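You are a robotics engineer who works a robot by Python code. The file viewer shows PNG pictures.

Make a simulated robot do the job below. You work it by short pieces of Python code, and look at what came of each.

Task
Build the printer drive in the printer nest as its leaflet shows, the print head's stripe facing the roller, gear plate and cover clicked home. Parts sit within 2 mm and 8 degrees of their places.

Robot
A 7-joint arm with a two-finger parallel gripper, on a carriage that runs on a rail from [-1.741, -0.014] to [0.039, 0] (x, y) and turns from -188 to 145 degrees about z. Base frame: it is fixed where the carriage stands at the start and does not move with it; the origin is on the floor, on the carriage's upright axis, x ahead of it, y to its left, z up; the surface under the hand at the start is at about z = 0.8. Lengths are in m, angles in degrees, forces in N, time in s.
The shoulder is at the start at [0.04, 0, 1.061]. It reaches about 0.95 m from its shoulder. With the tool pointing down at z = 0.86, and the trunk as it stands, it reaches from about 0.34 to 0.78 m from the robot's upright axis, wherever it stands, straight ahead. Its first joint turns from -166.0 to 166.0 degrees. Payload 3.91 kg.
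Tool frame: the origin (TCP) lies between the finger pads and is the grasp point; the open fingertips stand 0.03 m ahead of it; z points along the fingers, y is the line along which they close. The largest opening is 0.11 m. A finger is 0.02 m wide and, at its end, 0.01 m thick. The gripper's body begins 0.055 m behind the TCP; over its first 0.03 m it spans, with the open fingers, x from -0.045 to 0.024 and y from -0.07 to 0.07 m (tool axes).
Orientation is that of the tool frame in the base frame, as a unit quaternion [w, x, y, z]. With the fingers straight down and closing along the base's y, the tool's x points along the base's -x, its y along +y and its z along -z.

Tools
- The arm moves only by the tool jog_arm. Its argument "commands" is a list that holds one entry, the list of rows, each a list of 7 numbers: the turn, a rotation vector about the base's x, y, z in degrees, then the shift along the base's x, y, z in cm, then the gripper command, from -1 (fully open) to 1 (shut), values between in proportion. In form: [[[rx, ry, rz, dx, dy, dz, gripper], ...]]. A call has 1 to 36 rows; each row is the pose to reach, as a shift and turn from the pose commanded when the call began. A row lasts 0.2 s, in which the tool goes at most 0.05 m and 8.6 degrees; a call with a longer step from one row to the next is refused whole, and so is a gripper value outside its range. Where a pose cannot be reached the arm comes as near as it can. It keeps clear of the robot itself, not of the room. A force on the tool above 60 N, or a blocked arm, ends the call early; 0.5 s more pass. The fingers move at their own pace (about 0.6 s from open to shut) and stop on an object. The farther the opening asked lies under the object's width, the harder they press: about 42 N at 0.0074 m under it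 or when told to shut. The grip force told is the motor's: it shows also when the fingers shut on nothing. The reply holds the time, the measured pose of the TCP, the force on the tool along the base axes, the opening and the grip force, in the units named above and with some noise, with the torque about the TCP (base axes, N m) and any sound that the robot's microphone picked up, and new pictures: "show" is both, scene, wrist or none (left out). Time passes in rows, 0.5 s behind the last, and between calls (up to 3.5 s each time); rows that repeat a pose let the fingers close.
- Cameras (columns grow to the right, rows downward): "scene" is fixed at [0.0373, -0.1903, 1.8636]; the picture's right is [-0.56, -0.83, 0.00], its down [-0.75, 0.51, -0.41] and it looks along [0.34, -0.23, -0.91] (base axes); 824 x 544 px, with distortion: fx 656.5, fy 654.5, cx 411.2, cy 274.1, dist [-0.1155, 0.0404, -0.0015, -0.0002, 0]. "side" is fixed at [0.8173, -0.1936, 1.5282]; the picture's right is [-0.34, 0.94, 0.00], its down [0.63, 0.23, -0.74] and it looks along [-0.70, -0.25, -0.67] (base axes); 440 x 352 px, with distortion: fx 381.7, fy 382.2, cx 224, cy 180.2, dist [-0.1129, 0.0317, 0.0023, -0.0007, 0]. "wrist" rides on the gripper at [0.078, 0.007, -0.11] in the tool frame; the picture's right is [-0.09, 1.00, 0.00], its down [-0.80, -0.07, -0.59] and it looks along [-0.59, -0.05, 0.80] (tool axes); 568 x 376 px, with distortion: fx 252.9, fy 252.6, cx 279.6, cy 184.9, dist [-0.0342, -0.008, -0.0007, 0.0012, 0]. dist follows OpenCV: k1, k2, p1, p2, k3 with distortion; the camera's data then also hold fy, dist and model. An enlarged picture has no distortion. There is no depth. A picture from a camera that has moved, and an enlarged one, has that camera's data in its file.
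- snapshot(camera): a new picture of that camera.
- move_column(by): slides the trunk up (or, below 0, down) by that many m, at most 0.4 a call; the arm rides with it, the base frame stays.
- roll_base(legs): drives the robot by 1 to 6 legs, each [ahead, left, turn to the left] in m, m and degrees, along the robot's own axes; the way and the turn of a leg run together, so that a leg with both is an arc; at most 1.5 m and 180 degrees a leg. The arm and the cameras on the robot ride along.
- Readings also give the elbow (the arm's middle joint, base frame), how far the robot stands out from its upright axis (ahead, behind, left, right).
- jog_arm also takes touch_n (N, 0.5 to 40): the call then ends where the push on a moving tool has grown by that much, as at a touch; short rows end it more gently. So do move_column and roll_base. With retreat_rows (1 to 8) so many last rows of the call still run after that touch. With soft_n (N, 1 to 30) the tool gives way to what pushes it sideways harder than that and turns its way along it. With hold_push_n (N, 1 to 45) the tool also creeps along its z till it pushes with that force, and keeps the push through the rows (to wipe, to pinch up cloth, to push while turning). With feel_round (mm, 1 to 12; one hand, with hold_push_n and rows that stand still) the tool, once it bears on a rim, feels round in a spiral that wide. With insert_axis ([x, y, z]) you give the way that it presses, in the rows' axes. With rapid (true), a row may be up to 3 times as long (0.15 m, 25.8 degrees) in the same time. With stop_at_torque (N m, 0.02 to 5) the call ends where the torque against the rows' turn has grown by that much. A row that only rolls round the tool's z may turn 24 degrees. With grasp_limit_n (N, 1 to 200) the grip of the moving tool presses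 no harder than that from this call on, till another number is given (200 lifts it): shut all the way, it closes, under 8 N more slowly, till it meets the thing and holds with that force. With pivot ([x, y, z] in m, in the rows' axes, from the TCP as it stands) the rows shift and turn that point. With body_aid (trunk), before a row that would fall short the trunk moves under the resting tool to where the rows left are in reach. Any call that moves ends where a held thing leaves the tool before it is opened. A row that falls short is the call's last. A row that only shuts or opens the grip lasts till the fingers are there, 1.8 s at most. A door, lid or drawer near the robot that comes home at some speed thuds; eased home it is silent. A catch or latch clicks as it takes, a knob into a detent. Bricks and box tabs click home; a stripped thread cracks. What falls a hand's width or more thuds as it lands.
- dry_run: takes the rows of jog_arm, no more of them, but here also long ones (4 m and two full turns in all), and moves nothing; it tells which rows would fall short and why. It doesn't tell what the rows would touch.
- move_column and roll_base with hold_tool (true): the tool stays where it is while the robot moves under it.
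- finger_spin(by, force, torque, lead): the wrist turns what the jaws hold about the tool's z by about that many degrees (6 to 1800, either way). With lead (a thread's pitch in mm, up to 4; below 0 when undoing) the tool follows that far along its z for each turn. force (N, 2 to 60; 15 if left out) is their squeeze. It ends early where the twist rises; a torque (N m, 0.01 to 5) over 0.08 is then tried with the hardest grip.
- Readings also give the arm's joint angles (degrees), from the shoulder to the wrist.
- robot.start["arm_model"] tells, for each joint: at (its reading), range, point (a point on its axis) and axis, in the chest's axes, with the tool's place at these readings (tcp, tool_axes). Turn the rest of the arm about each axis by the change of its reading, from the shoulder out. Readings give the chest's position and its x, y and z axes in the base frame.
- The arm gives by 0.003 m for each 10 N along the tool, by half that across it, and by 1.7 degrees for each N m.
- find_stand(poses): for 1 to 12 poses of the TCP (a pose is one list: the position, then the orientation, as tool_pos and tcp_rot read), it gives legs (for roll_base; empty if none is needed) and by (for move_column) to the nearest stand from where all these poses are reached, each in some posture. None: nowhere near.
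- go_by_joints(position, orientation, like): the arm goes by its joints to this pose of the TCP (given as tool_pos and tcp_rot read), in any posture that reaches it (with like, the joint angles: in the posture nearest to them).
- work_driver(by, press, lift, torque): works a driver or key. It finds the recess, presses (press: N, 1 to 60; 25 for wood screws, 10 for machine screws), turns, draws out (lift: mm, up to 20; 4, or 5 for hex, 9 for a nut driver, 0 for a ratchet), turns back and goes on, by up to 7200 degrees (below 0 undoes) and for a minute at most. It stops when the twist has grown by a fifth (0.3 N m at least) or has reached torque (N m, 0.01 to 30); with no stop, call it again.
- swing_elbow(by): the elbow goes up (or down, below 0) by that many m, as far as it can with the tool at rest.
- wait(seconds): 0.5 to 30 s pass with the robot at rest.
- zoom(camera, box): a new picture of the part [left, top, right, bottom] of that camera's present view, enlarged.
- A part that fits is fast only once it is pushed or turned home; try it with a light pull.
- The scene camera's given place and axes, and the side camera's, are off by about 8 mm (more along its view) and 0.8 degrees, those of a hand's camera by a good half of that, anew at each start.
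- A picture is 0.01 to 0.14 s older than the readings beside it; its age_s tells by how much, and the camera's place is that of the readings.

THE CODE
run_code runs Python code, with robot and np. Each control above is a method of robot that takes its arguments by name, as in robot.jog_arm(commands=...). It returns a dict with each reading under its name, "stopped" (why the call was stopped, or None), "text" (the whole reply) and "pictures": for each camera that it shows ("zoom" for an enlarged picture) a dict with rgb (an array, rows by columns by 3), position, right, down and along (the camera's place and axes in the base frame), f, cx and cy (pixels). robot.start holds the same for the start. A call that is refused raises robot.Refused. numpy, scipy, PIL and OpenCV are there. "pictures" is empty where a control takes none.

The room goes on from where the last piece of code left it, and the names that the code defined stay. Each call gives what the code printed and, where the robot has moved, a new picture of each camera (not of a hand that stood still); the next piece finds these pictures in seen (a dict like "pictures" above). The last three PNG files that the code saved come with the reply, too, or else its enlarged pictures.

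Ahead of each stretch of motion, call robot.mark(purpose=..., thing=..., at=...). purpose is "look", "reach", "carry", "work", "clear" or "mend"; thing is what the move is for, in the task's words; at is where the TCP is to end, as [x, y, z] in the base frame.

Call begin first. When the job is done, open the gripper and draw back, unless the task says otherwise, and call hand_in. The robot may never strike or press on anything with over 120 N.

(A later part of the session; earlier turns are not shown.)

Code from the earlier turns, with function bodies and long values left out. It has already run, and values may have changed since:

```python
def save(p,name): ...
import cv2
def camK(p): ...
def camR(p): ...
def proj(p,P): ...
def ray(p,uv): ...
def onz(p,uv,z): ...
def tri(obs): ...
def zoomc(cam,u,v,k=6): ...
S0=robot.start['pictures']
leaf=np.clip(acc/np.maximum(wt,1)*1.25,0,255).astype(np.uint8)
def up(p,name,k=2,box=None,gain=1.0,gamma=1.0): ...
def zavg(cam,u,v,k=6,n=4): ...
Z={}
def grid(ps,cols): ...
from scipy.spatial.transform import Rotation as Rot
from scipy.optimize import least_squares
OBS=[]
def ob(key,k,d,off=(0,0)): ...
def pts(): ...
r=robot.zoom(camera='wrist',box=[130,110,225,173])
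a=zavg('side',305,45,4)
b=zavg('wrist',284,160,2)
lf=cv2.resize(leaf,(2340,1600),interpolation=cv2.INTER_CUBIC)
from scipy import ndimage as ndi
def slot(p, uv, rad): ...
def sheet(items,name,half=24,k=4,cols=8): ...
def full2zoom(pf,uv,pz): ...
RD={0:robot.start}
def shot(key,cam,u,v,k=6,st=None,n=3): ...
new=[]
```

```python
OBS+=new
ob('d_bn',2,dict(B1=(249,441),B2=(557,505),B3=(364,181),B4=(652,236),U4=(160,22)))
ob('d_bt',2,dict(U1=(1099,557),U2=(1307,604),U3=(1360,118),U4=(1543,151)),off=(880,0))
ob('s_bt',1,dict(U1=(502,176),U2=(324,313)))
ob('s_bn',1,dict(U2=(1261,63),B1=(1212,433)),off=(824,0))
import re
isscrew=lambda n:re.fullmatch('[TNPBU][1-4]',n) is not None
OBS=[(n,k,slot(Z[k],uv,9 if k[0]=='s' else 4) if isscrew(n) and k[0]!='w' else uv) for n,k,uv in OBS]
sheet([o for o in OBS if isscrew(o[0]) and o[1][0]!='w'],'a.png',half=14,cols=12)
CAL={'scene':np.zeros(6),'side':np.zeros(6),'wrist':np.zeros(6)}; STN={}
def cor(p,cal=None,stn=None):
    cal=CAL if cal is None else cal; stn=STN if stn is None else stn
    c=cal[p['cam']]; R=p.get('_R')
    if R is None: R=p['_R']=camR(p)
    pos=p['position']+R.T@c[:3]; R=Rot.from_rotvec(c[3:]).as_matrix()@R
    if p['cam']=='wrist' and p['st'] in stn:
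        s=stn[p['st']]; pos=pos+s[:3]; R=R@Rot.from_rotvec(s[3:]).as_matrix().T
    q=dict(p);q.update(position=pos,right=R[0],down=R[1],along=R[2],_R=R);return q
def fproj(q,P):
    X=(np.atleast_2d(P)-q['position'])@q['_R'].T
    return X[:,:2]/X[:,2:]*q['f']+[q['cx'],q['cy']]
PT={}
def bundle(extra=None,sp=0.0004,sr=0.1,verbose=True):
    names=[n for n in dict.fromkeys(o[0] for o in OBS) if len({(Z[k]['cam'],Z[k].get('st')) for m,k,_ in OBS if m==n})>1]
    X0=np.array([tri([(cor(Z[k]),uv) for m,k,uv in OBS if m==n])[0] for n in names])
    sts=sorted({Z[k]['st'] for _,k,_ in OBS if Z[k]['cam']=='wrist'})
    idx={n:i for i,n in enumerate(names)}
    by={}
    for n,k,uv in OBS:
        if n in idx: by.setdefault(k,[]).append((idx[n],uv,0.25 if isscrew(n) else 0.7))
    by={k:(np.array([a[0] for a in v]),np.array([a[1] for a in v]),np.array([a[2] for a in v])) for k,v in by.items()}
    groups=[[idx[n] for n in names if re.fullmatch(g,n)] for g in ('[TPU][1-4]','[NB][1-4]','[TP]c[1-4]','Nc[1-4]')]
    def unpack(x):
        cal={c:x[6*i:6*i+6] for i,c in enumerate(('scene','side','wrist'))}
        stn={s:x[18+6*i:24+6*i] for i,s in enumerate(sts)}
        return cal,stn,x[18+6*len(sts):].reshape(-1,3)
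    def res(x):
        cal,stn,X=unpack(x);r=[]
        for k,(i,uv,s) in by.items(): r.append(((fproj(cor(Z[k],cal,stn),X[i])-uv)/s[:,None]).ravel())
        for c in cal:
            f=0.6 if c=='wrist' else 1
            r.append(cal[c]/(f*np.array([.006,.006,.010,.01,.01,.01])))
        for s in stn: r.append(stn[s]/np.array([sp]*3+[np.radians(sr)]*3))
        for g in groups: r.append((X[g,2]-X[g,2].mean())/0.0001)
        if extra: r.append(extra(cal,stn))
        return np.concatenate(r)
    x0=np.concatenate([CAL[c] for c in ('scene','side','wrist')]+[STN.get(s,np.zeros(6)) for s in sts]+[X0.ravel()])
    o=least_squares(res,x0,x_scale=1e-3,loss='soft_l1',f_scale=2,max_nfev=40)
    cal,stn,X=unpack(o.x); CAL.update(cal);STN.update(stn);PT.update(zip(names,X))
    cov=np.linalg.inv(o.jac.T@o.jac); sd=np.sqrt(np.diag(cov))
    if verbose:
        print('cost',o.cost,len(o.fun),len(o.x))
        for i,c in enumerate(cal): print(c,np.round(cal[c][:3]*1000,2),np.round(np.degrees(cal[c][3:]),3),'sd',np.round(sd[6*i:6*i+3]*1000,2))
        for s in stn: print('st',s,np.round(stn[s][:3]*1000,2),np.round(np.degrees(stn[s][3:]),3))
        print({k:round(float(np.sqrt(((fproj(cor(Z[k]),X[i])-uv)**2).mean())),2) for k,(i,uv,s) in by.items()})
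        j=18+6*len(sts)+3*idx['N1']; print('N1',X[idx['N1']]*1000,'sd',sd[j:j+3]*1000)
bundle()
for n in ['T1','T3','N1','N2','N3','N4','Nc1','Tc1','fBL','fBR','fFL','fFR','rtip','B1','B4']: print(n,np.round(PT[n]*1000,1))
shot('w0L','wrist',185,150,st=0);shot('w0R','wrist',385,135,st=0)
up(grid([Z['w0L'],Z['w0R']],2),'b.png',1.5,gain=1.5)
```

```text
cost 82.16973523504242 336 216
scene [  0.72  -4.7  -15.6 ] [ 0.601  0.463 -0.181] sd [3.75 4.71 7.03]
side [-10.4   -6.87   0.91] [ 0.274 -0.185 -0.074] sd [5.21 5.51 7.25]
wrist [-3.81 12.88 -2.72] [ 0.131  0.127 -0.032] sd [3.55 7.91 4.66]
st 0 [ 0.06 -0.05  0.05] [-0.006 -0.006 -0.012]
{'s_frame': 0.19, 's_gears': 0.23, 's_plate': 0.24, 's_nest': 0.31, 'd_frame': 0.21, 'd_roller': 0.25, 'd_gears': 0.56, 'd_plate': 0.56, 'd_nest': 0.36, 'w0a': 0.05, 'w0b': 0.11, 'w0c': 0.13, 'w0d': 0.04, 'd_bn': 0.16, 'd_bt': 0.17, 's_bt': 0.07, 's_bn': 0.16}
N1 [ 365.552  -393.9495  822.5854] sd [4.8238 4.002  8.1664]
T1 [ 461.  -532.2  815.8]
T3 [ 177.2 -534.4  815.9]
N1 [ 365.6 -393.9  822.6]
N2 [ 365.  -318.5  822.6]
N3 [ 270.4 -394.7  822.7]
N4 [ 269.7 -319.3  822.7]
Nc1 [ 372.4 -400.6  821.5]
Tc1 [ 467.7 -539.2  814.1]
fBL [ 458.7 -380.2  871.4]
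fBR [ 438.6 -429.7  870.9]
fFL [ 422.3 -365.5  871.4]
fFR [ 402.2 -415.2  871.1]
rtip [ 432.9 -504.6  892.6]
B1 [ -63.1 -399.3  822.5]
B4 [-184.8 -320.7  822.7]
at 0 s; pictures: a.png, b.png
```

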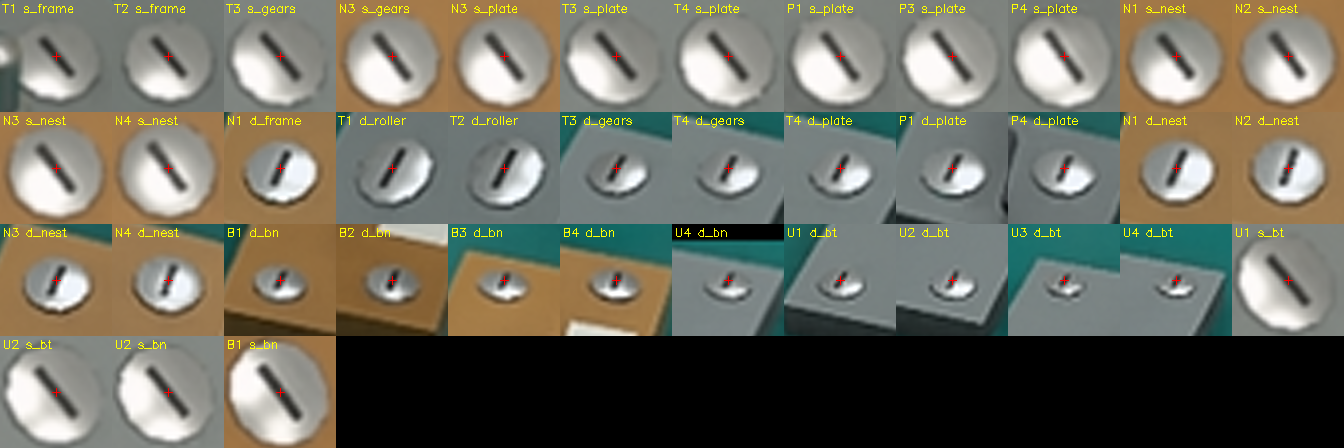

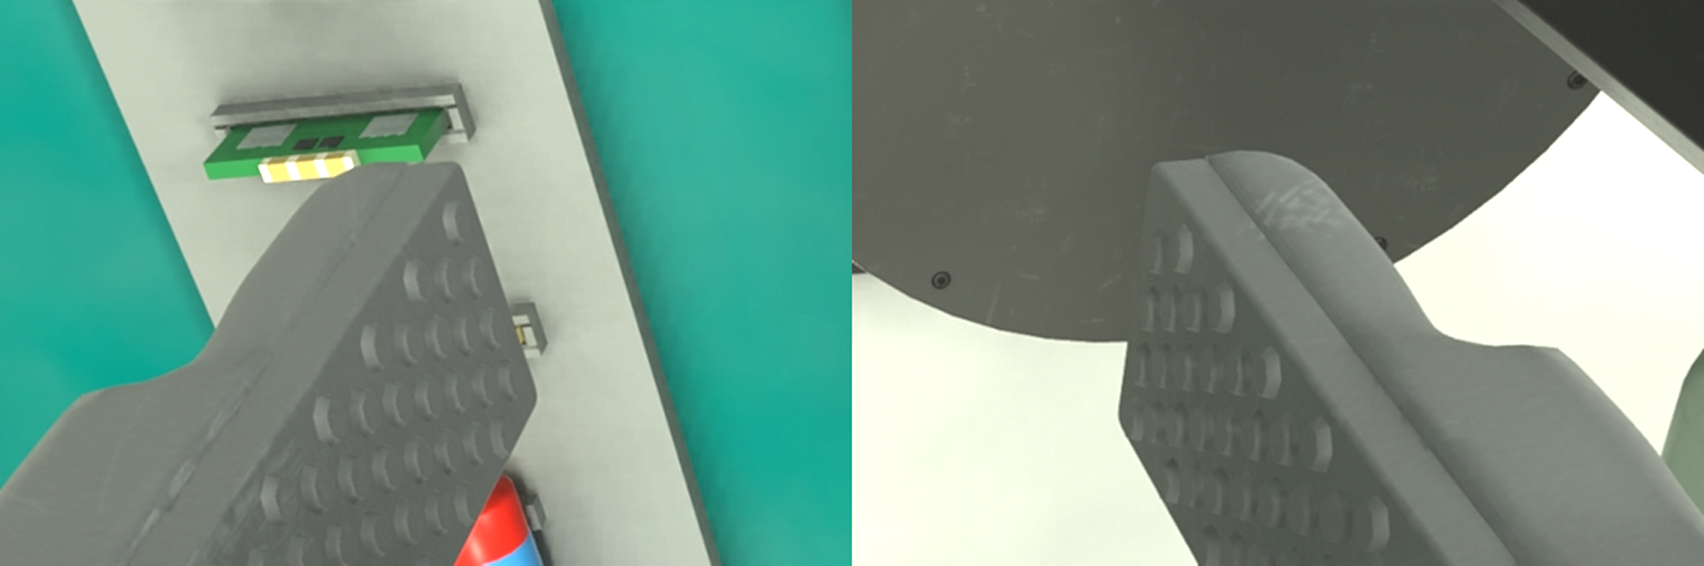

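```python
from scipy.spatial.transform import Slerp
def q2R(q): return Rot.from_quat([q[1],q[2],q[3],q[0]])
R0=q2R([0,0,1,0])
def yaw(a): return Rot.from_euler('z',a,degrees=True)*R0
G=lambda w:float(np.clip(1-2*w/0.11,-1,1))
CMD=dict(p=np.array([-0.2269,-0.3324,1.0615]),R=R0,w=0.11)
LOG=[];ST=[0]
def note(r,show=True):
    ST[0]+=1;RD[ST[0]]=r
    wp=robot.snapshot(camera='wrist')['pictures']['wrist']
    LOG.append(dict(st=ST[0],p=CMD['p'].copy(),R=CMD['R'],r={k:v for k,v in r.items() if k!='pictures'},cp=wp['position'],cR=camR(wp)))
    if show:
        print('st',ST[0],'t',r['time'],'pos',np.round(np.array(r['tool_pos'])*1000,1),'cmd',np.round(CMD['p']*1000,1),'drot',np.round((q2R(r['tcp_rot'])*CMD['R'].inv()).as_rotvec(degrees=True),2),'F',r['wrist_force'],'T',r['torque'],'w',r['width'],r['gripper_force'],'stopped:',r['stopped'])
        ex={k:v for k,v in r.items() if k not in robot.start}
        if ex: print('   ',ex)
    return r
def rows_from(poses):
    return [[*map(float,(R*CMD['R'].inv()).as_rotvec(degrees=True)),*map(float,(np.array(p)-CMD['p'])*100),G(w)] for p,R,w in poses]
def run(poses,**kw):
    r=robot.jog_arm(commands=[rows_from(poses)],**kw)
    p,R,w=poses[-1]
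    if r['stopped']: CMD.update(p=np.array(r['tool_pos']),R=R,w=w)
    else: CMD.update(p=np.array(p,float),R=R,w=w)
    return note(r)
def plan(wps,v=0.18,om=32,sm=2.0):
    # wps: (pos,R,width[,speed]); constant-speed legs, smoothed over sm rows so that the path flows
    P=[CMD['p']];Rs=[CMD['R']];Ws=[CMD['w']];T=[0]
    for w in wps:
        p=np.array(w[0],float);R=w[1] if w[1] is not None else Rs[-1];ww=w[2] if w[2] is not None else Ws[-1]
        vv=w[3] if len(w)>3 else v
        T.append(T[-1]+max(np.linalg.norm(p-P[-1])/vv,np.degrees((R*Rs[-1].inv()).magnitude())/om,0.05));P.append(p);Rs.append(R);Ws.append(ww)
    P=np.array(P);sl=Slerp(T,Rot.concatenate(Rs));tw=sm*0.2
    n=int(np.ceil((T[-1]+tw)/0.2));out=[]
    for t in np.linspace(0,T[-1]+tw,n+1)[1:]:
        ts=np.clip(np.linspace(t-tw,t,21),0,T[-1])
        out.append((np.array([np.interp(ts,T,P[:,i]).mean() for i in range(3)]),sl(ts).mean(),float(np.interp(ts,T,Ws).mean())))
    out[-1]=(P[-1],Rs[-1],Ws[-1])
    return out
def go(wps,v=0.18,om=32,sm=2.0,hold=0,**kw):
    ps=plan(wps,v,om,sm); ps+= [ps[-1]]*hold
    assert len(ps)<=36,len(ps)
    return run(ps,**kw)
wps=[((-0.03,-0.42,1.05),yaw(5),0.10),((0.23,-0.44,0.99),yaw(8),0.085)]
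print(robot.dry_run(commands=[rows_from(plan(wps))])['text'])
robot.mark(purpose='reach',thing='frame',at=[0.43,-0.398,0.885])
r=go(wps);print(r['text'])
```

```text
every row is in reach
st 1 t 3.6 pos [ 231.  -439.8  991.4] cmd [ 230. -440.  990.] drot [-0.13  0.22  0.02] F [0.1, -0.7, -0.3] T [-0.01, 0.02, 0.0] w 0.0852 0.0 stopped: None
    {"joints allow a turn about the tool's z of": [300.0, -150.0]}
time: 3.6
tool_pos: [0.231, -0.4398, 0.9914]
tcp_rot: [-0.002, -0.07, 0.998, -0.001]
wrist_force: [0.1, -0.7, -0.3]
torque: [-0.01, 0.02, 0.0]
width: 0.0852
gripper_force: 0.0
joint angles: [78.5, 22.9, 14.9, 107.6, -7.8, 50.5, -67.7]
elbow: [0.0822, -0.1766, 1.3963]
joints allow a turn about the tool's z of: [300.0, -150.0]
trunk travel left (down, up): [-0.506, 0.084]
robot x, y, heading: [-0.0035, -0.0026, 0.2]
stands out: [0.288, 1.952, 0.221, 0.498]
chest position: [-0.0, -0.0005, 1.0609]
chest axes: [[1.0, 0.0, 0.0], [0.0, 1.0, 0.0001], [0.0, -0.0001, 1.0]]
at 4 s; pictures: scene, wrist, side
```

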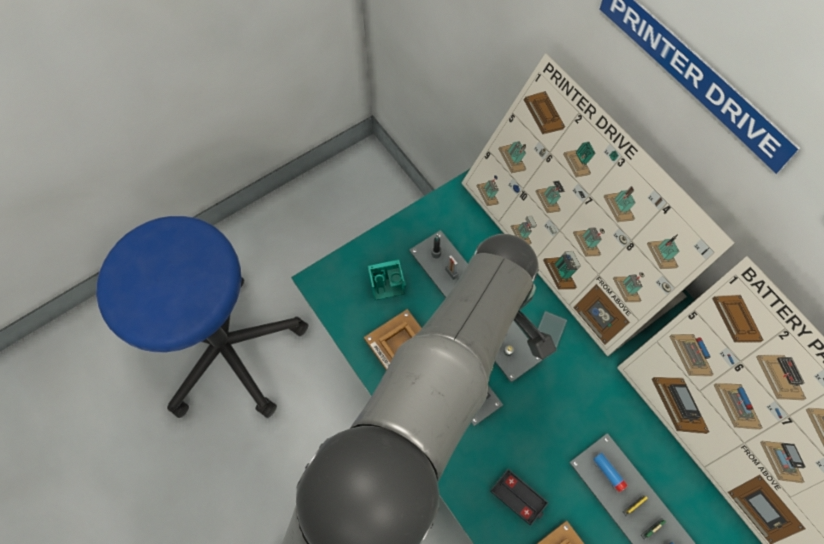

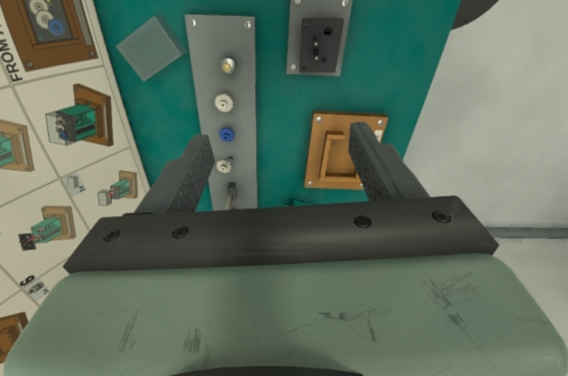

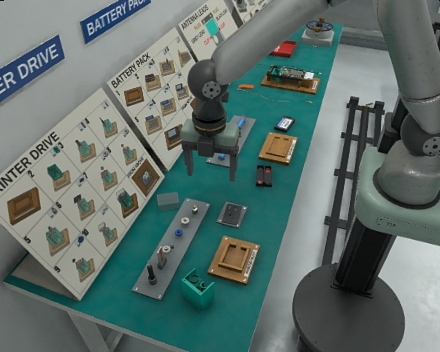

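```python
def full(cam):
    p=dict(robot.snapshot(camera=cam)['pictures'][cam]);p['cam']=cam;p['st']=ST[0] if cam=='wrist' else None;return p
def look(key,cam,P,k=6,n=3):
    uv=proj(cor(full(cam)),P)[0]
    return shot(key,cam,uv[0],uv[1],k,ST[0] if cam=='wrist' else None,n)
PT['P3']=onz(cor(Z['s_plate']),[uv for n,k,uv in OBS if n=='P3'][0],PT['P1'][2])
def screws(names,name='s.png'):
    out=[]
    for n in names:
        key='w%d%s'%(ST[0],n);p=look(key,'wrist',PT[n],n=2);q=cor(p)
        uv=fproj(q,PT[n])[0]; rad=0.0035*p['f']/((PT[n]-q['position'])@q['along'])
        # find the bright, grey head first
        im=p['rgb'];yy,xx=np.mgrid[:im.shape[0],:im.shape[1]]
        try: out.append((n,key,slot(p,uv,rad)))
        except Exception as e: print(n,e)
        print(n,np.round(out[-1][2]-uv,1),end='; ')
    sheet(out,name,half=36,k=2);return out
new=screws(['T3','T4','P1','P3','P4','N1','N3','N4'])
look('w1plate','wrist',PT['pin2']);look('w1gA','wrist',(PT['gA']+PT['gBlue'])/2);look('w1gB','wrist',(PT['gB']+PT['motor'])/2);look('w1cov','wrist',(PT['c1']+PT['c3'])/2,5)
up(Z['w1plate'],'a.png',2.5,gamma=0.7)
up(grid([Z['w1gA'],Z['w1gB'],Z['w1cov']],2),'b.png',1.5)
```

```text
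T3 [ 3.1 35.7]; T4 [-1.1 36.6]; P1 [-5.2 29.9]; P3 [-283.6   40. ]; P4 [-16.   16.9]; N1 [-4.6 17.7]; N3 [-5.8 24.9]; N4 [-9.2 26.7];
at 4 s; pictures: s.png, a.png, b.png
```

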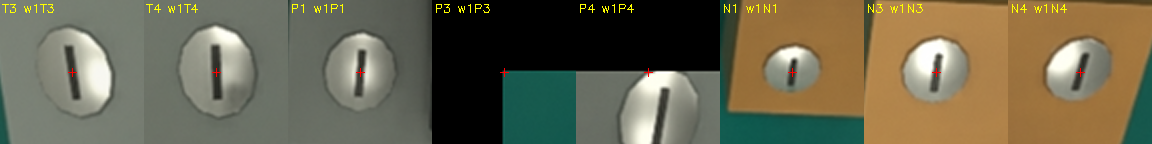

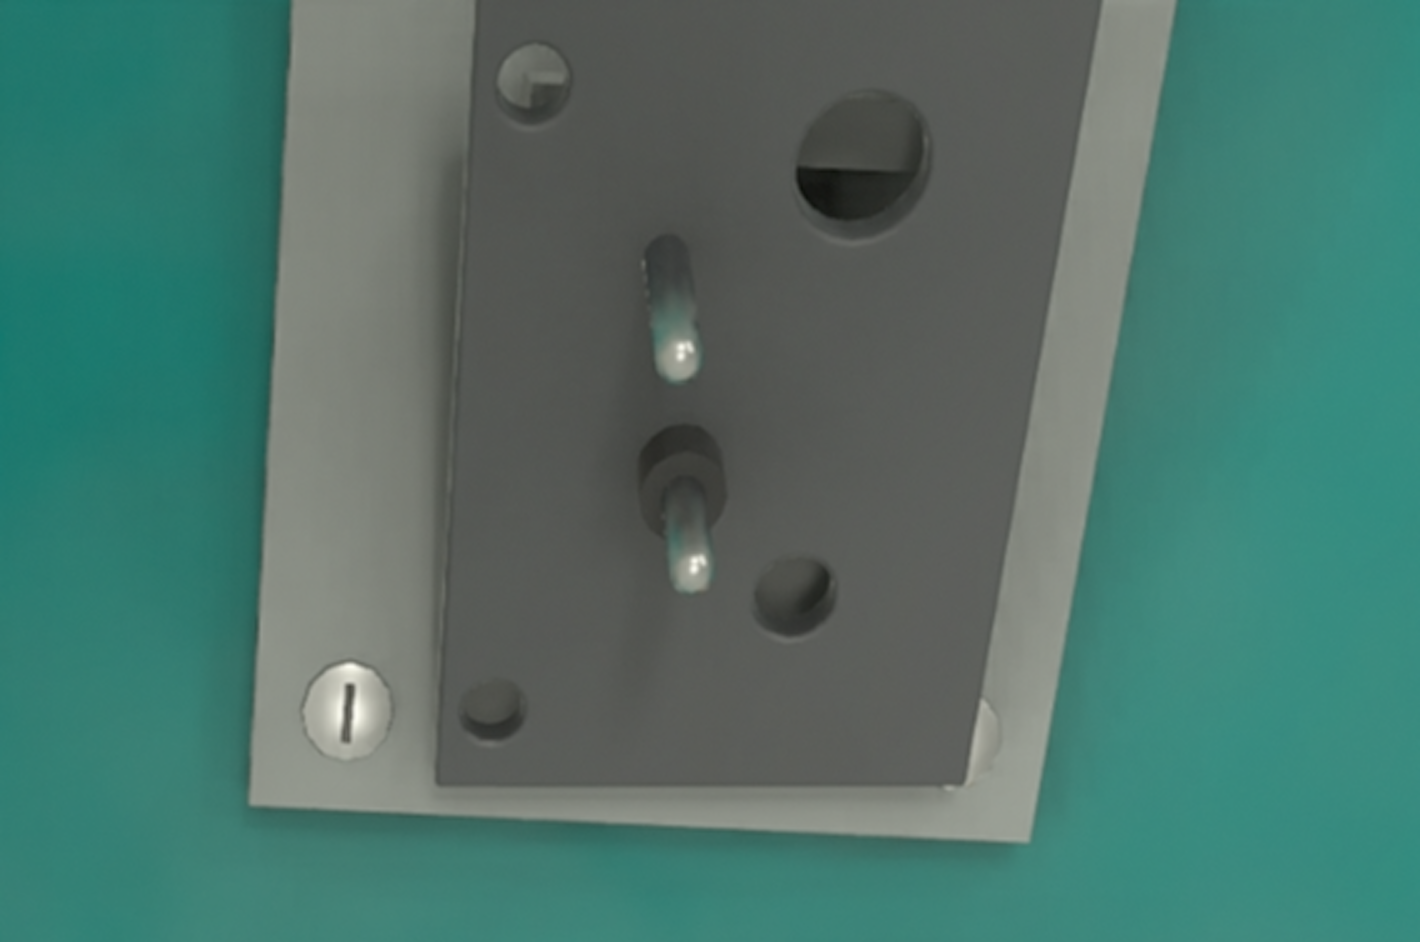

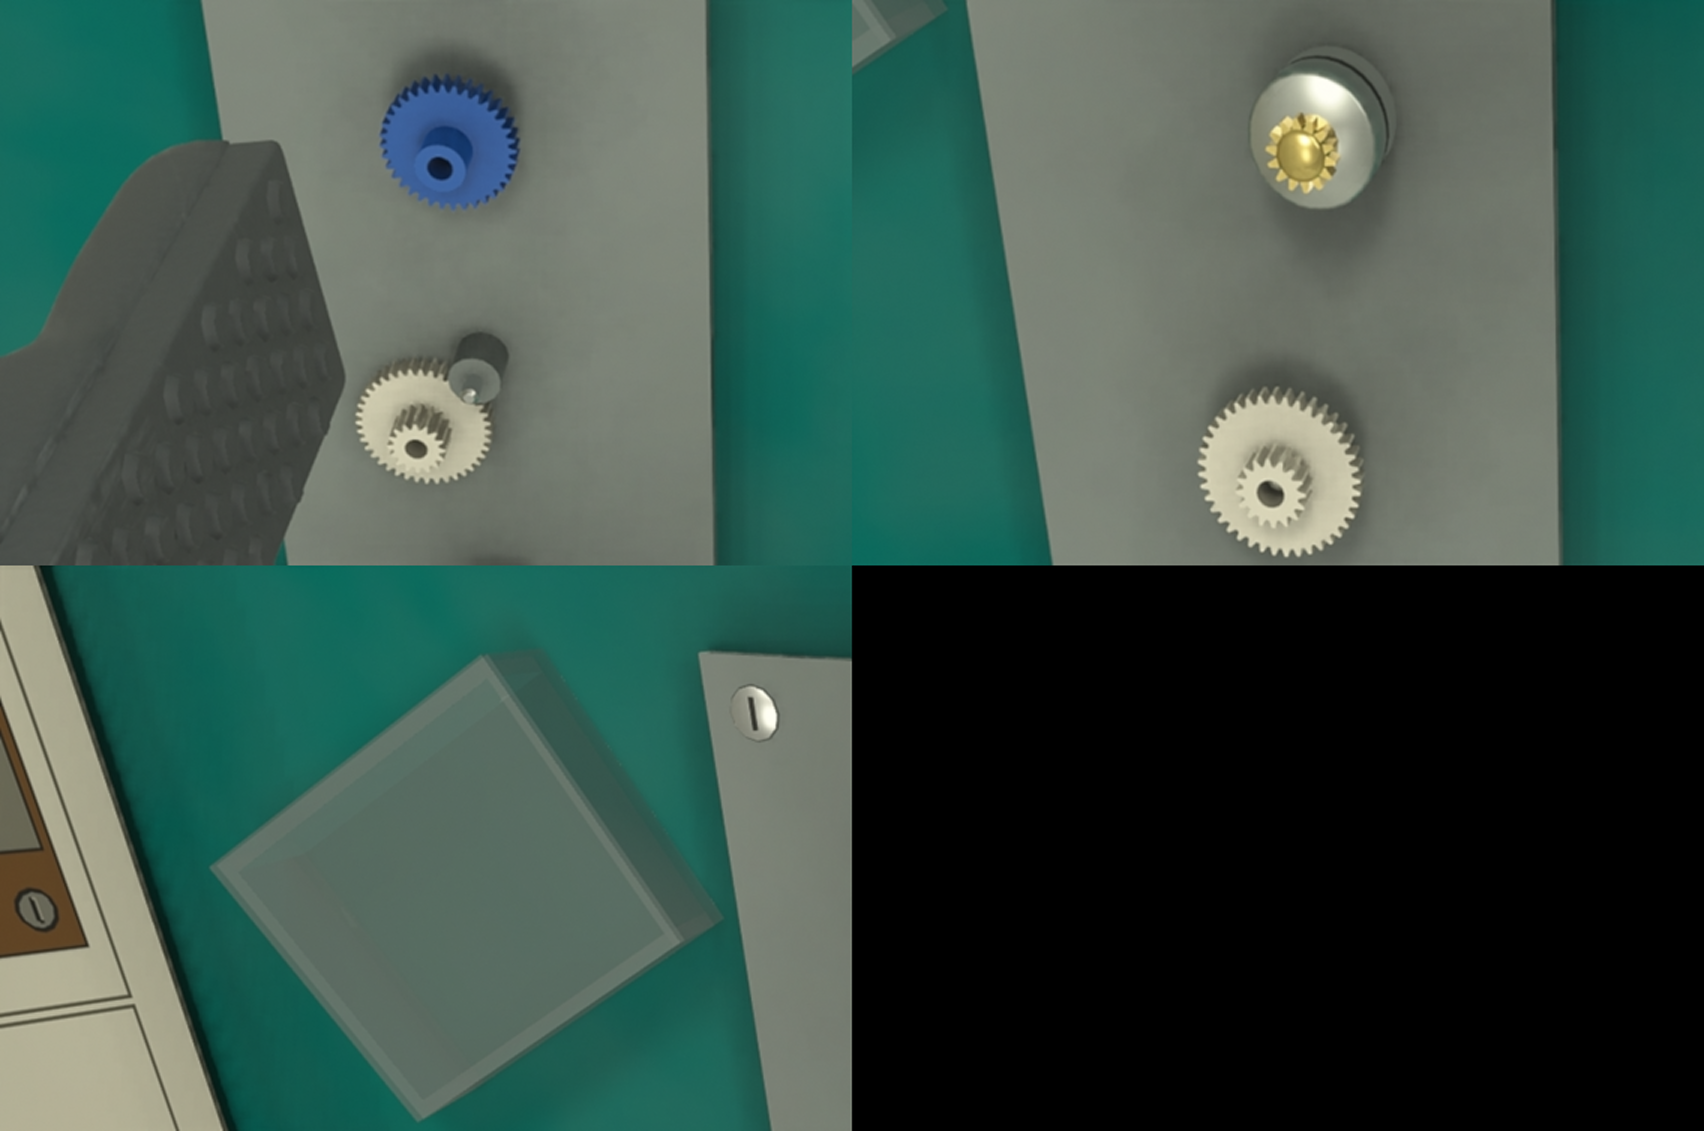

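```python
OBS+=[o for o in new if o[0] not in('P3','P4')]
ob('w1plate',2.5,dict(pl1=(438,784),pl2=(964,784),ph1=(493,712),ph3=(534,84),phR=(794,597),phM=(862,165),Pc1=(249,804),Pc2=(1030,842)))
ob('w1gA',1.5,dict(gBlue=(440,167),gA=(416,449)))
ob('w1gB',1.5,dict(gB=(1271,493)),off=(852,0))
ob('w1cov',1.5,dict(c1=(419,1121),c2=(209,866),c3=(485,655),c4=(682,942),Tc3=(698,653)),off=(0,565.5))
print(Z['w1gA']['rgb'].shape,Z['w1gB']['rgb'].shape,Z['w1cov']['rgb'].shape)
LOG.insert(0,dict(st=0,p=np.array([-0.2269,-0.3324,1.0615]),R=R0,r={k:v for k,v in robot.start.items() if k!='pictures'},cp=S0['wrist']['position'],cR=camR(S0['wrist'])))
for L in LOG:
    Rt=q2R(L['r']['tcp_rot']).as_matrix()
    print(Rt.T@(L['cp']-L['r']['tool_pos']),Rot.from_matrix(L['cR']@Rt).as_rotvec(degrees=True))
    Rt=L['R'].as_matrix()
    print('  cmd',Rt.T@(L['cp']-L['p']),Rot.from_matrix(L['cR']@Rt).as_rotvec(degrees=True))
FING=[('w0L',(460,161),(.01,-.055,.03)),('w0L',(538,398),(-.01,-.055,.03)),('w0R',(301,163),(.01,.055,.03)),('w0R',(266,418),(-.01,.055,.03)),('w1gA',(278,140),(.01,-.0425,.03)),('w1gA',(346,380),(-.01,-.0425,.03))]
TC=np.array([0.078,0.007,-0.11]); RC=camR(S0['wrist'])@R0.as_matrix()   # camera rows in tool axes
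def fres(cal,stn=None):
    c=cal['wrist'];pos=TC+RC.T@c[:3];R=Rot.from_rotvec(c[3:]).as_matrix()@RC;r=[]
    for k,UV,X in FING:
        p=Z[k];x=R@(np.array(X)-pos);r.append(x[:2]/x[2]*p['f']+[p['cx'],p['cy']]-((np.array(UV)+.5)/1.5-.5))
    return np.concatenate(r)
print(fres({'wrist':np.zeros(6)}).reshape(-1,2))
bundle()
print(fres(CAL).reshape(-1,2))
bundle(lambda c,s:fres(c)/8)
print(fres(CAL).reshape(-1,2))
```

```text
(377, 568, 3) (377, 568, 3) (377, 568, 3)
[ 0.0788  0.0067 -0.1115] [ 27.5682  30.1962 -91.4482]
  cmd [ 0.0788  0.0067 -0.1109] [ 27.5682  30.1962 -91.4482]
[ 0.0784  0.0069 -0.1103] [ 27.6472  30.1258 -91.508 ]
  cmd [ 0.077   0.0071 -0.112 ] [ 27.384   30.0158 -91.4917]
[[ 10.7997  56.1501]
 [ 11.8494  56.8977]
 [-10.2766  58.9696]
 [ -9.941   59.6366]
 [ 11.728   56.4782]
 [ 11.4866  56.9879]]
cost 91.23622082688512 386 222
scene [ -2.22   1.51 -15.17] [ 0.662  0.474 -0.224] sd [3.1  3.11 4.26]
side [-6.96  2.48  0.88] [ 0.287 -0.239 -0.058] sd [3.09 3.99 3.29]
wrist [1.24 0.02 1.76] [ 0.158  0.211 -0.003] sd [3.01 3.04 4.12]
st 0 [ 0.05 -0.09  0.18] [ 0.014  0.005 -0.016]
st 1 [-0.06  0.1  -0.18] [-0.026 -0.02   0.006]
{'s_frame': 0.19, 's_gears': 0.39, 's_plate': 0.3, 's_nest': 0.32, 'd_frame': 0.21, 'd_roller': 0.24, 'd_gears': 0.59, 'd_plate': 0.51, 'd_nest': 0.37, 'w0a': 0.05, 'w0b': 0.18, 'w0c': 0.12, 'w0d': 0.04, 'd_bn': 0.15, 'd_bt': 0.18, 's_bt': 0.07, 's_bn': 0.15, 'w1T3': 0.03, 'w1T4': 0.05, 'w1P1': 0.2, 'w1N1': 0.07, 'w1N3': 0.26, 'w1N4': 0.41, 'w1plate': 0.21, 'w1gA': 0.11, 'w1gB': 0.14, 'w1cov': 0.34}
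N1 [ 365.3773 -389.7292  808.0191] sd [3.3103 3.0167 3.9542]
[[-1.3273 49.4474]
 [ 1.6146 51.9466]
 [-9.9181 50.2429]
 [-9.6082 53.4706]
 [ 0.5955 49.5606]
 [ 2.0948 51.9098]]
cost 93.52859063438174 398 222
scene [ -4.22  -2.63 -15.08] [ 0.651  0.511 -0.156] sd [1.73 1.58 1.7 ]
side [-7.93  3.91 -3.48] [ 0.287 -0.185 -0.007] sd [1.66 1.24 1.73]
wrist [0.74 5.08 3.05] [0.172 0.167 0.056] sd [0.48 0.47 1.03]
st 0 [ 0.07 -0.09  0.15] [ 0.019  0.01  -0.012]
st 1 [-0.11  0.1  -0.17] [-0.028 -0.011  0.007]
{'s_frame': 0.19, 's_gears': 0.39, 's_plate': 0.3, 's_nest': 0.32, 'd_frame': 0.21, 'd_roller': 0.24, 'd_gears': 0.59, 'd_plate': 0.51, 'd_nest': 0.37, 'w0a': 0.05, 'w0b': 0.18, 'w0c': 0.12, 'w0d': 0.04, 'd_bn': 0.15, 'd_bt': 0.18, 's_bt': 0.08, 's_bn': 0.15, 'w1T3': 0.03, 'w1T4': 0.04, 'w1P1': 0.2, 'w1N1': 0.07, 'w1N3': 0.25, 'w1N4': 0.42, 'w1plate': 0.21, 'w1gA': 0.11, 'w1gB': 0.14, 'w1cov': 0.34}
N1 [ 370.0602 -389.726   810.1178] sd [0.9625 0.7891 1.1428]
[[-2.0932 -2.8342]
 [ 1.1361  4.736 ]
 [-0.9903 -3.6857]
 [-1.7897  4.9525]
 [ 0.9134 -3.0579]
 [ 2.5495  4.4143]]
at 4 s; pictures: none, as the robot has not moved
```

```python
mm=lambda x:np.round(np.array(x)*1000,2)
def az(v): return np.degrees(np.arctan2(v[1],v[0]))
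def frameinfo():
    c=np.mean([PT[n] for n in('fBL','fBR','fFL','fFR')],0);a=az(PT['fBL']-PT['fBR']+PT['fFL']-PT['fFR']);a2=az(PT['fFL']-PT['fBL']+PT['fFR']-PT['fBR'])-90
    print('frame',mm(c),a,a2,mm([np.linalg.norm(PT[a]-PT[b]) for a,b in[('fBL','fBR'),('fFL','fFR'),('fBL','fFL'),('fBR','fFR')]]));return c,(2*a+a2)/3
fc,fa=frameinfo()
r=go([((fc[0]-0.02,fc[1]-0.004,0.94),yaw(fa-90),0.078),((fc[0],fc[1],0.915),None,None,0.08)])
new=screws(['N1','N2','T1','T2'])
```

```text
frame [ 435.64 -393.43  859.25] 68.04750517984228 68.19404914596151 [53.92 54.14 39.66 39.61]
st 2 t 5.9 pos [ 438.1 -393.6  914.6] cmd [ 435.6 -393.4  915. ] drot [ 0.04  0.22 -0.11] F [-0.2, 1.5, 0.4] T [0.0, 0.0, 0.03] w 0.0791 0.1 stopped: None
    {"joints allow a turn about the tool's z of": [240.0, -190.0]}
N1 [-4.9  6.2]; N2 [-283.9  255. ]; T1 [-20.8  33.6]; T2 [-6.1  5.4];
at 6 s; pictures: scene, wrist, side, s.png
```

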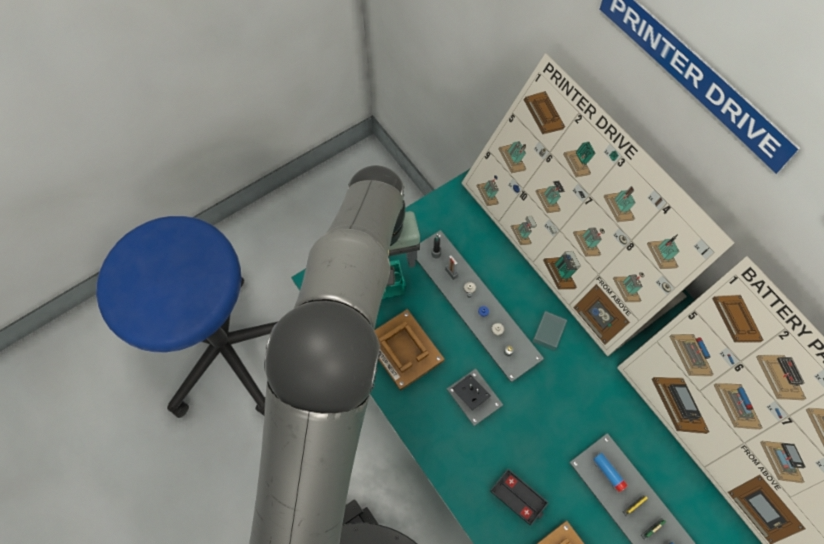

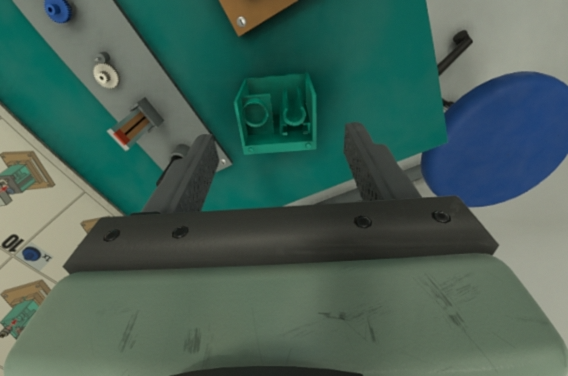

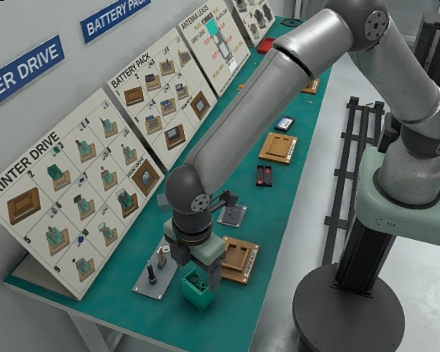

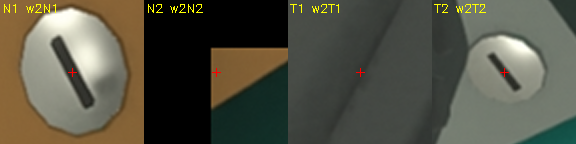

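```python
OBS+=[o for o in new if o[0] in('N1','T2')]
shot('w2fr','wrist',276,114,4,ST[0]);up(Z['w2fr'],'a.png',4,box=[90,10,480,370],gain=1.4)
shot('w2h','wrist',135,122,6,ST[0]);look('w2gA','wrist',PT['gA']);look('w2gBl','wrist',PT['gBlue']);look('d2','side',fc+[0,0,0.015])
up(grid([Z['w2h'],Z['w2gA'],Z['w2gBl'],Z['d2']],2),'b.png',1.5,gain=1.2)
```

```text
at 6 s; pictures: a.png, b.png
```

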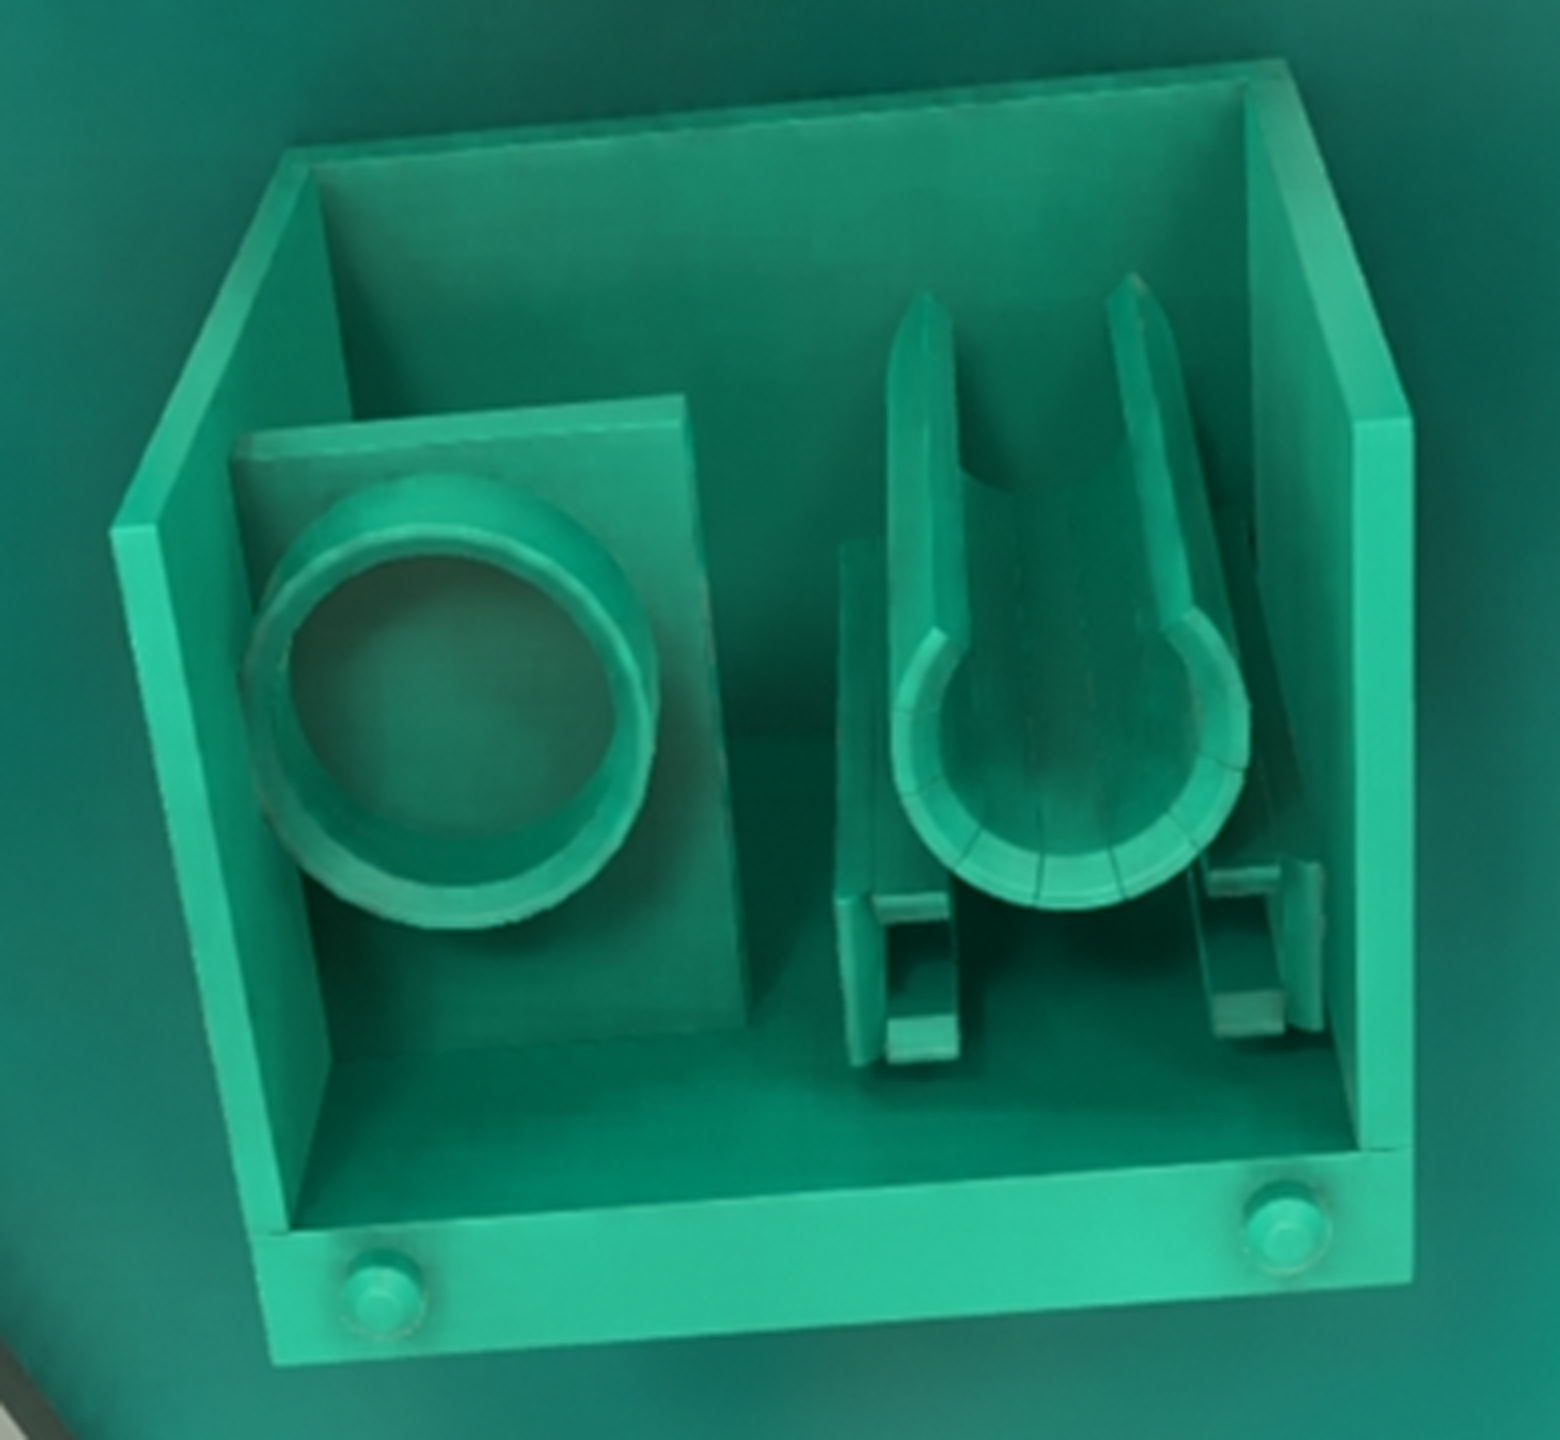

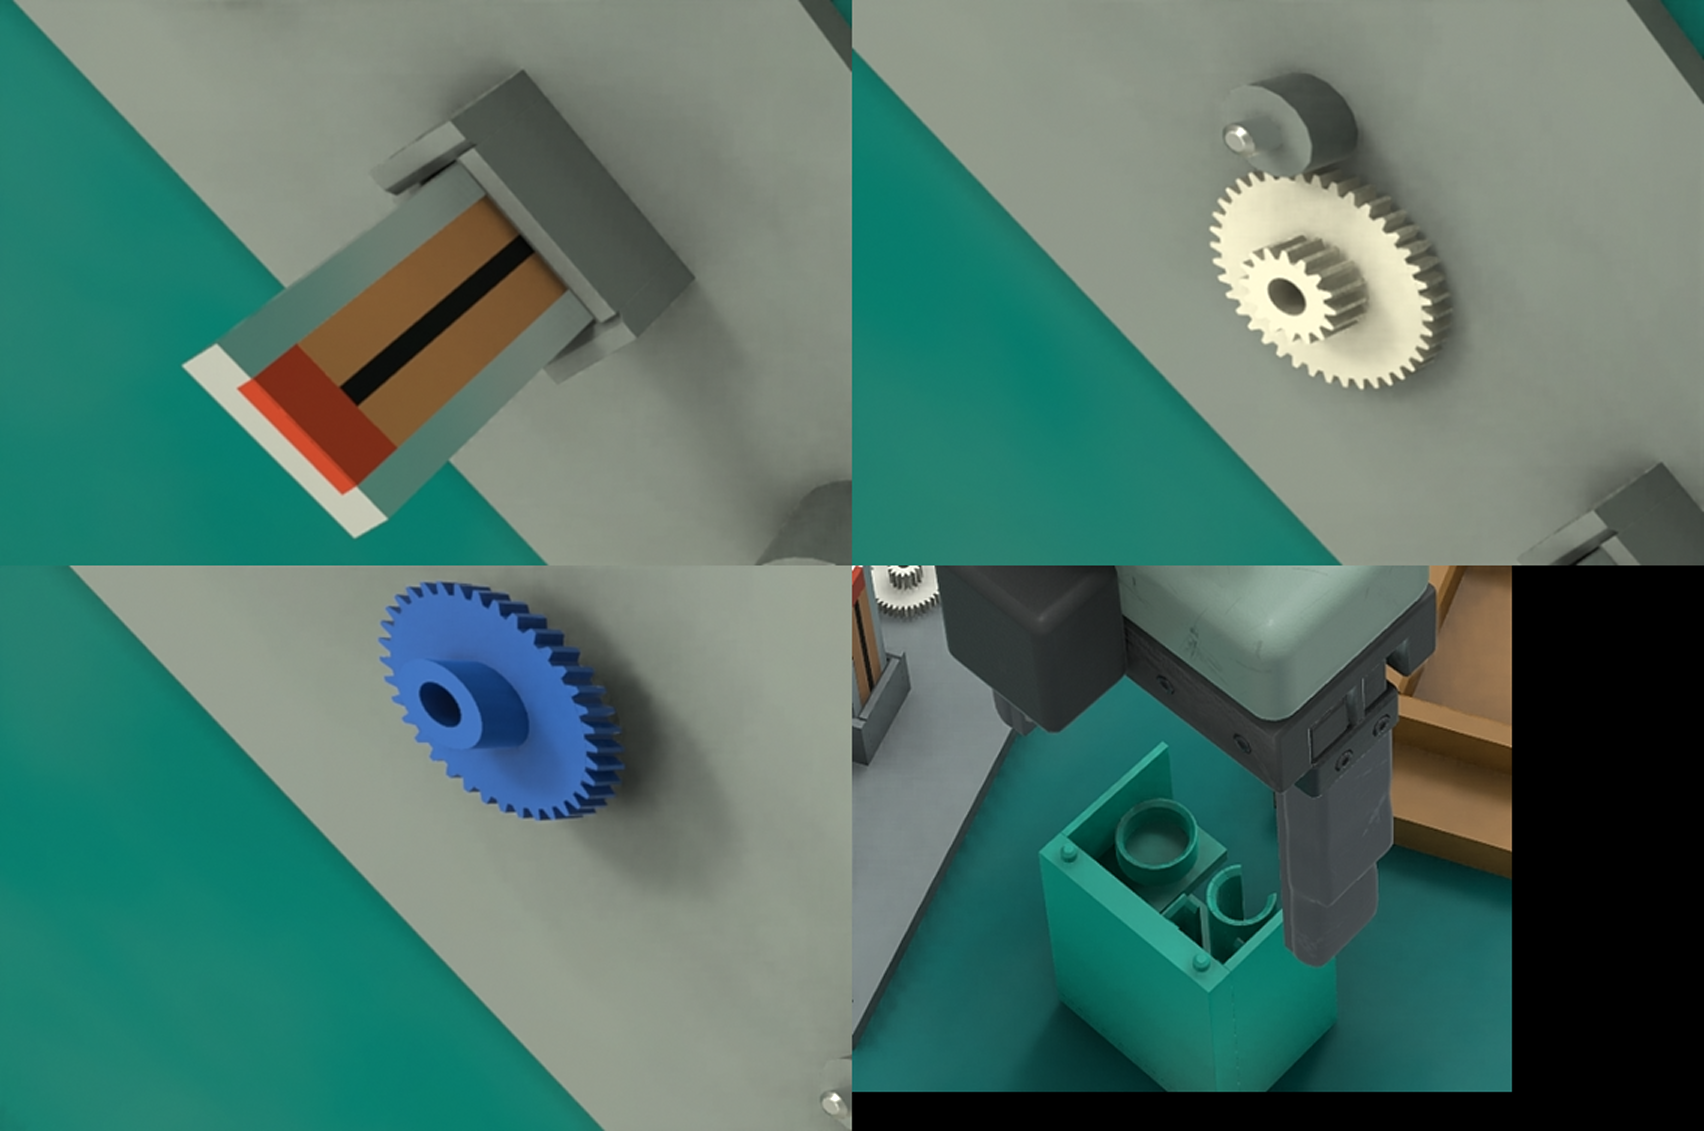

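```python
ob('w2fr',4,dict(fFR=(109,528),fFL=(1412,418),fBR=(273,1365),fBL=(1413,1282),pegR=(375,1301),pegL=(1287,1233),mring=(450,725),fbR=(289,149),fbL=(1284,59),chRF=(837,898),chRB=(852,1065),chLF=(1322,863),chLB=(1323,1030),tube=(1071,735),shelf=(688,425)),off=(-360,-40))
ob('s_frame',2,dict(chRB=(457,565),chRF=(467,614),chLB=(304,593),chLF=(314,645),tube=(400,672),fbL=(345,929),fbR=(698,857),shelf=(533,753)))
ob('w2h',1.5,dict(h1=(355,539),h4=(388,519),h2=(181,364),h3=(217,344)))
ob('w2gA',1.5,dict(gA=(1286,296),pegA=(1236,139)),off=(852,0))
ob('w2gBl',1.5,dict(gBlue=(440,704)),off=(0,565.5))
bundle(lambda c,s:fres(c)/8,sp=0.0007,sr=0.15)
print(fres(CAL).reshape(-1,2))
fc,fa=frameinfo()
Rf=Rot.from_euler('z',fa,degrees=True)
FL={n:Rf.inv().apply(PT[n]-fc) for n in ['fFR','fFL','fBR','fBL','pegR','pegL','mring','fbR','fbL','chRF','chRB','chLF','chLB','tube','shelf']}
for n in FL: print(n,mm(FL[n]))
for n in ['h1','h2','h3','h4','rtip','motor','gA','gB','gBlue','pegA','Tc1','Nc1','Nc2','Nc3','Nc4','W1','W2','W4','N1','N2','N3','N4','c1','c2','c3','c4']: print(n,mm(PT[n]))
for L in LOG:
    Rt=q2R(L['r']['tcp_rot']).as_matrix()
    print(Rt.T@(L['cp']-L['r']['tool_pos']),Rot.from_matrix(L['cR']@Rt).as_rotvec(degrees=True))
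```

```text
cost 106.276742268926 468 252
scene [ -3.68  -2.46 -14.86] [ 0.627  0.518 -0.195] sd [1.68 1.46 1.82]
side [-8.78  3.68 -3.2 ] [ 0.284 -0.221 -0.031] sd [1.48 1.18 1.65]
wrist [0.59 5.09 2.99] [0.165 0.122 0.058] sd [0.48 0.47 1.01]
st 0 [ 0.24 -0.2   0.4 ] [ 0.024 -0.015 -0.066]
st 1 [-0.2   0.09 -0.07] [-0.076 -0.048 -0.062]
st 2 [-0.14  0.15 -0.37] [0.056 0.051 0.124]
{'s_frame': 0.36, 's_gears': 0.39, 's_plate': 0.3, 's_nest': 0.31, 'd_frame': 0.36, 'd_roller': 0.34, 'd_gears': 0.59, 'd_plate': 0.52, 'd_nest': 0.36, 'w0a': 0.05, 'w0b': 0.19, 'w0c': 0.13, 'w0d': 0.04, 'd_bn': 0.15, 'd_bt': 0.18, 's_bt': 0.07, 's_bn': 0.15, 'w1T3': 0.03, 'w1T4': 0.05, 'w1P1': 0.2, 'w1N1': 0.1, 'w1N3': 0.26, 'w1N4': 0.42, 'w1plate': 0.21, 'w1gA': 0.23, 'w1gB': 0.15, 'w1cov': 0.33, 'w2N1': 0.06, 'w2T2': 0.03, 'w2fr': 0.29, 'w2h': 0.27, 'w2gA': 0.21, 'w2gBl': 0.15}
N1 [ 370.0411 -390.1514  810.5082] sd [0.8107 0.7048 1.1328]
[[-1.7653 -2.7726]
 [ 1.3462  4.7896]
 [-1.0288 -3.3584]
 [-1.9     5.1544]
 [ 1.2641 -2.972 ]
 [ 2.7783  4.4804]]
frame [ 435.58 -393.97  859.62] 67.96280663637802 68.08280546958022 [53.91 54.08 39.73 39.74]
fFR [-27.07  19.89  -0.23]
fFL [27.01 19.85  0.09]
fBR [-26.93 -19.85  -0.1 ]
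fBL [ 26.98 -19.89   0.24]
pegR [-21.25 -16.04   1.7 ]
pegL [ 20.96 -15.98   1.98]
mring [-15.75   6.16 -11.22]
fbR [-26.59  20.14 -61.92]
fbL [ 26.98  20.33 -60.79]
chRF [1.86 2.56 3.28]
chRB [ 1.97 -3.47  7.15]
chLF [23.68 -2.23 -7.52]
chLB [ 23.54 -10.22  -6.9 ]
tube [12.52  5.71 -5.05]
shelf [ -3.79  16.89 -17.48]
h1 [ 400.14 -504.16  860.27]
h2 [ 381.96 -504.41  860.11]
h3 [ 382.04 -500.4   860.06]
h4 [ 400.04 -500.09  860.26]
rtip [ 438.11 -501.92  881.07]
motor [ 216.28 -495.29  827.4 ]
gA [ 349.25 -511.8   813.11]
gB [ 257.85 -503.18  820.89]
gBlue [ 297.81 -502.89  821.02]
pegA [ 337.75 -502.57  815.53]
Tc1 [ 473.2  -536.73  801.89]
Nc1 [ 377.03 -396.88  809.45]
Nc2 [ 376.28 -306.84  809.48]
Nc3 [ 267.04 -397.9   809.48]
Nc4 [ 266.2  -308.04  809.49]
W1 [ 356.23 -379.61  821.26]
W2 [ 355.75 -324.85  821.69]
W4 [ 286.78 -325.28  821.39]
N1 [ 370.04 -390.15  810.51]
N2 [ 369.46 -313.98  810.59]
N3 [ 273.93 -390.87  810.6 ]
N4 [ 273.34 -314.74  810.83]
c1 [ 236.35 -589.65  817.28]
c2 [ 201.79 -610.54  817.49]
c3 [ 173.9  -563.7   817.64]
c4 [ 208.3  -542.94  817.69]
[ 0.0788  0.0067 -0.1115] [ 27.5682  30.1962 -91.4482]
[ 0.0784  0.0069 -0.1103] [ 27.6472  30.1258 -91.508 ]
[ 0.0799  0.007  -0.1106] [ 27.6109  30.2218 -91.5377]
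at 6 s; pictures: none, as the robot has not moved
```

```python
ob('d_frame',2,dict(chRF=(437,304),tube=(514,305),shelf=(494,247)))
def T3(n): 
    X,e=tri([(cor(Z[k]),uv) for m,k,uv in OBS if m==n]);return X,mm(e)
for n in('chRF','tube','shelf'):
    X,e=T3(n);print(n,mm(Rf.inv().apply(X-fc)),e)
fc0,Rf0=fc.copy(),Rf
def tcpc(L=None):
    L=L or LOG[-1];Rt=L['cR'].T@RC;return L['cp']-Rt@TC,Rot.from_matrix(Rt)
def showc():
    p,R=tcpc();print('   cam-derived tcp',mm(p),'minus cmd',mm(p-CMD['p']),np.round((R*CMD['R'].inv()).as_rotvec(degrees=True),2))
showc()
off=tcpc()[0]-CMD['p']
tg=np.array([fc[0],fc[1],0.8675])-off*[1,1,0]
r=go([(tg,yaw(fa-90),0.068,0.07)])
r=run([(CMD['p'],CMD['R'],0.0)],grasp_limit_n=25);showc()
```

```text
chRF [ 1.41 -2.39 -8.25] [0.06 0.14 0.1 ]
tube [12.56  5.33 -5.99] [0.04 0.07 0.06]
shelf [ -3.85  16.69 -18.07] [0.11 0.2  0.09]
   cam-derived tcp [ 436.4  -393.01  915.25] minus cmd [0.76 0.43 0.25] [ 0.07  0.18 -0.2 ]
st 3 t 7.6 pos [ 435.6 -395.4  867.4] cmd [ 434.8 -394.4  867.5] drot [-0.13 -0.09  0.1 ] F [-0.9, -0.9, 0.1] T [0.01, -0.01, 0.0] w 0.067 0.1 stopped: None
    {"joints allow a turn about the tool's z of": [240.0, -190.0]}
st 4 t 8.8 pos [ 435.5 -395.4  867.4] cmd [ 434.8 -394.4  867.5] drot [-0.13 -0.09  0.1 ] F [-0.1, 0.5, 0.1] T [0.0, 0.0, 0.01] w 0.0528 24.7 stopped: None
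    {'mean force': [0.07, 0.02, -0.16], "joints allow a turn about the tool's z of": [240.0, -190.0]}
   cam-derived tcp [ 435.41 -394.2   868.  ] minus cmd [0.58 0.19 0.5 ] [-0.1  -0.03  0.07]
at 9 s; pictures: scene, wrist, side
```

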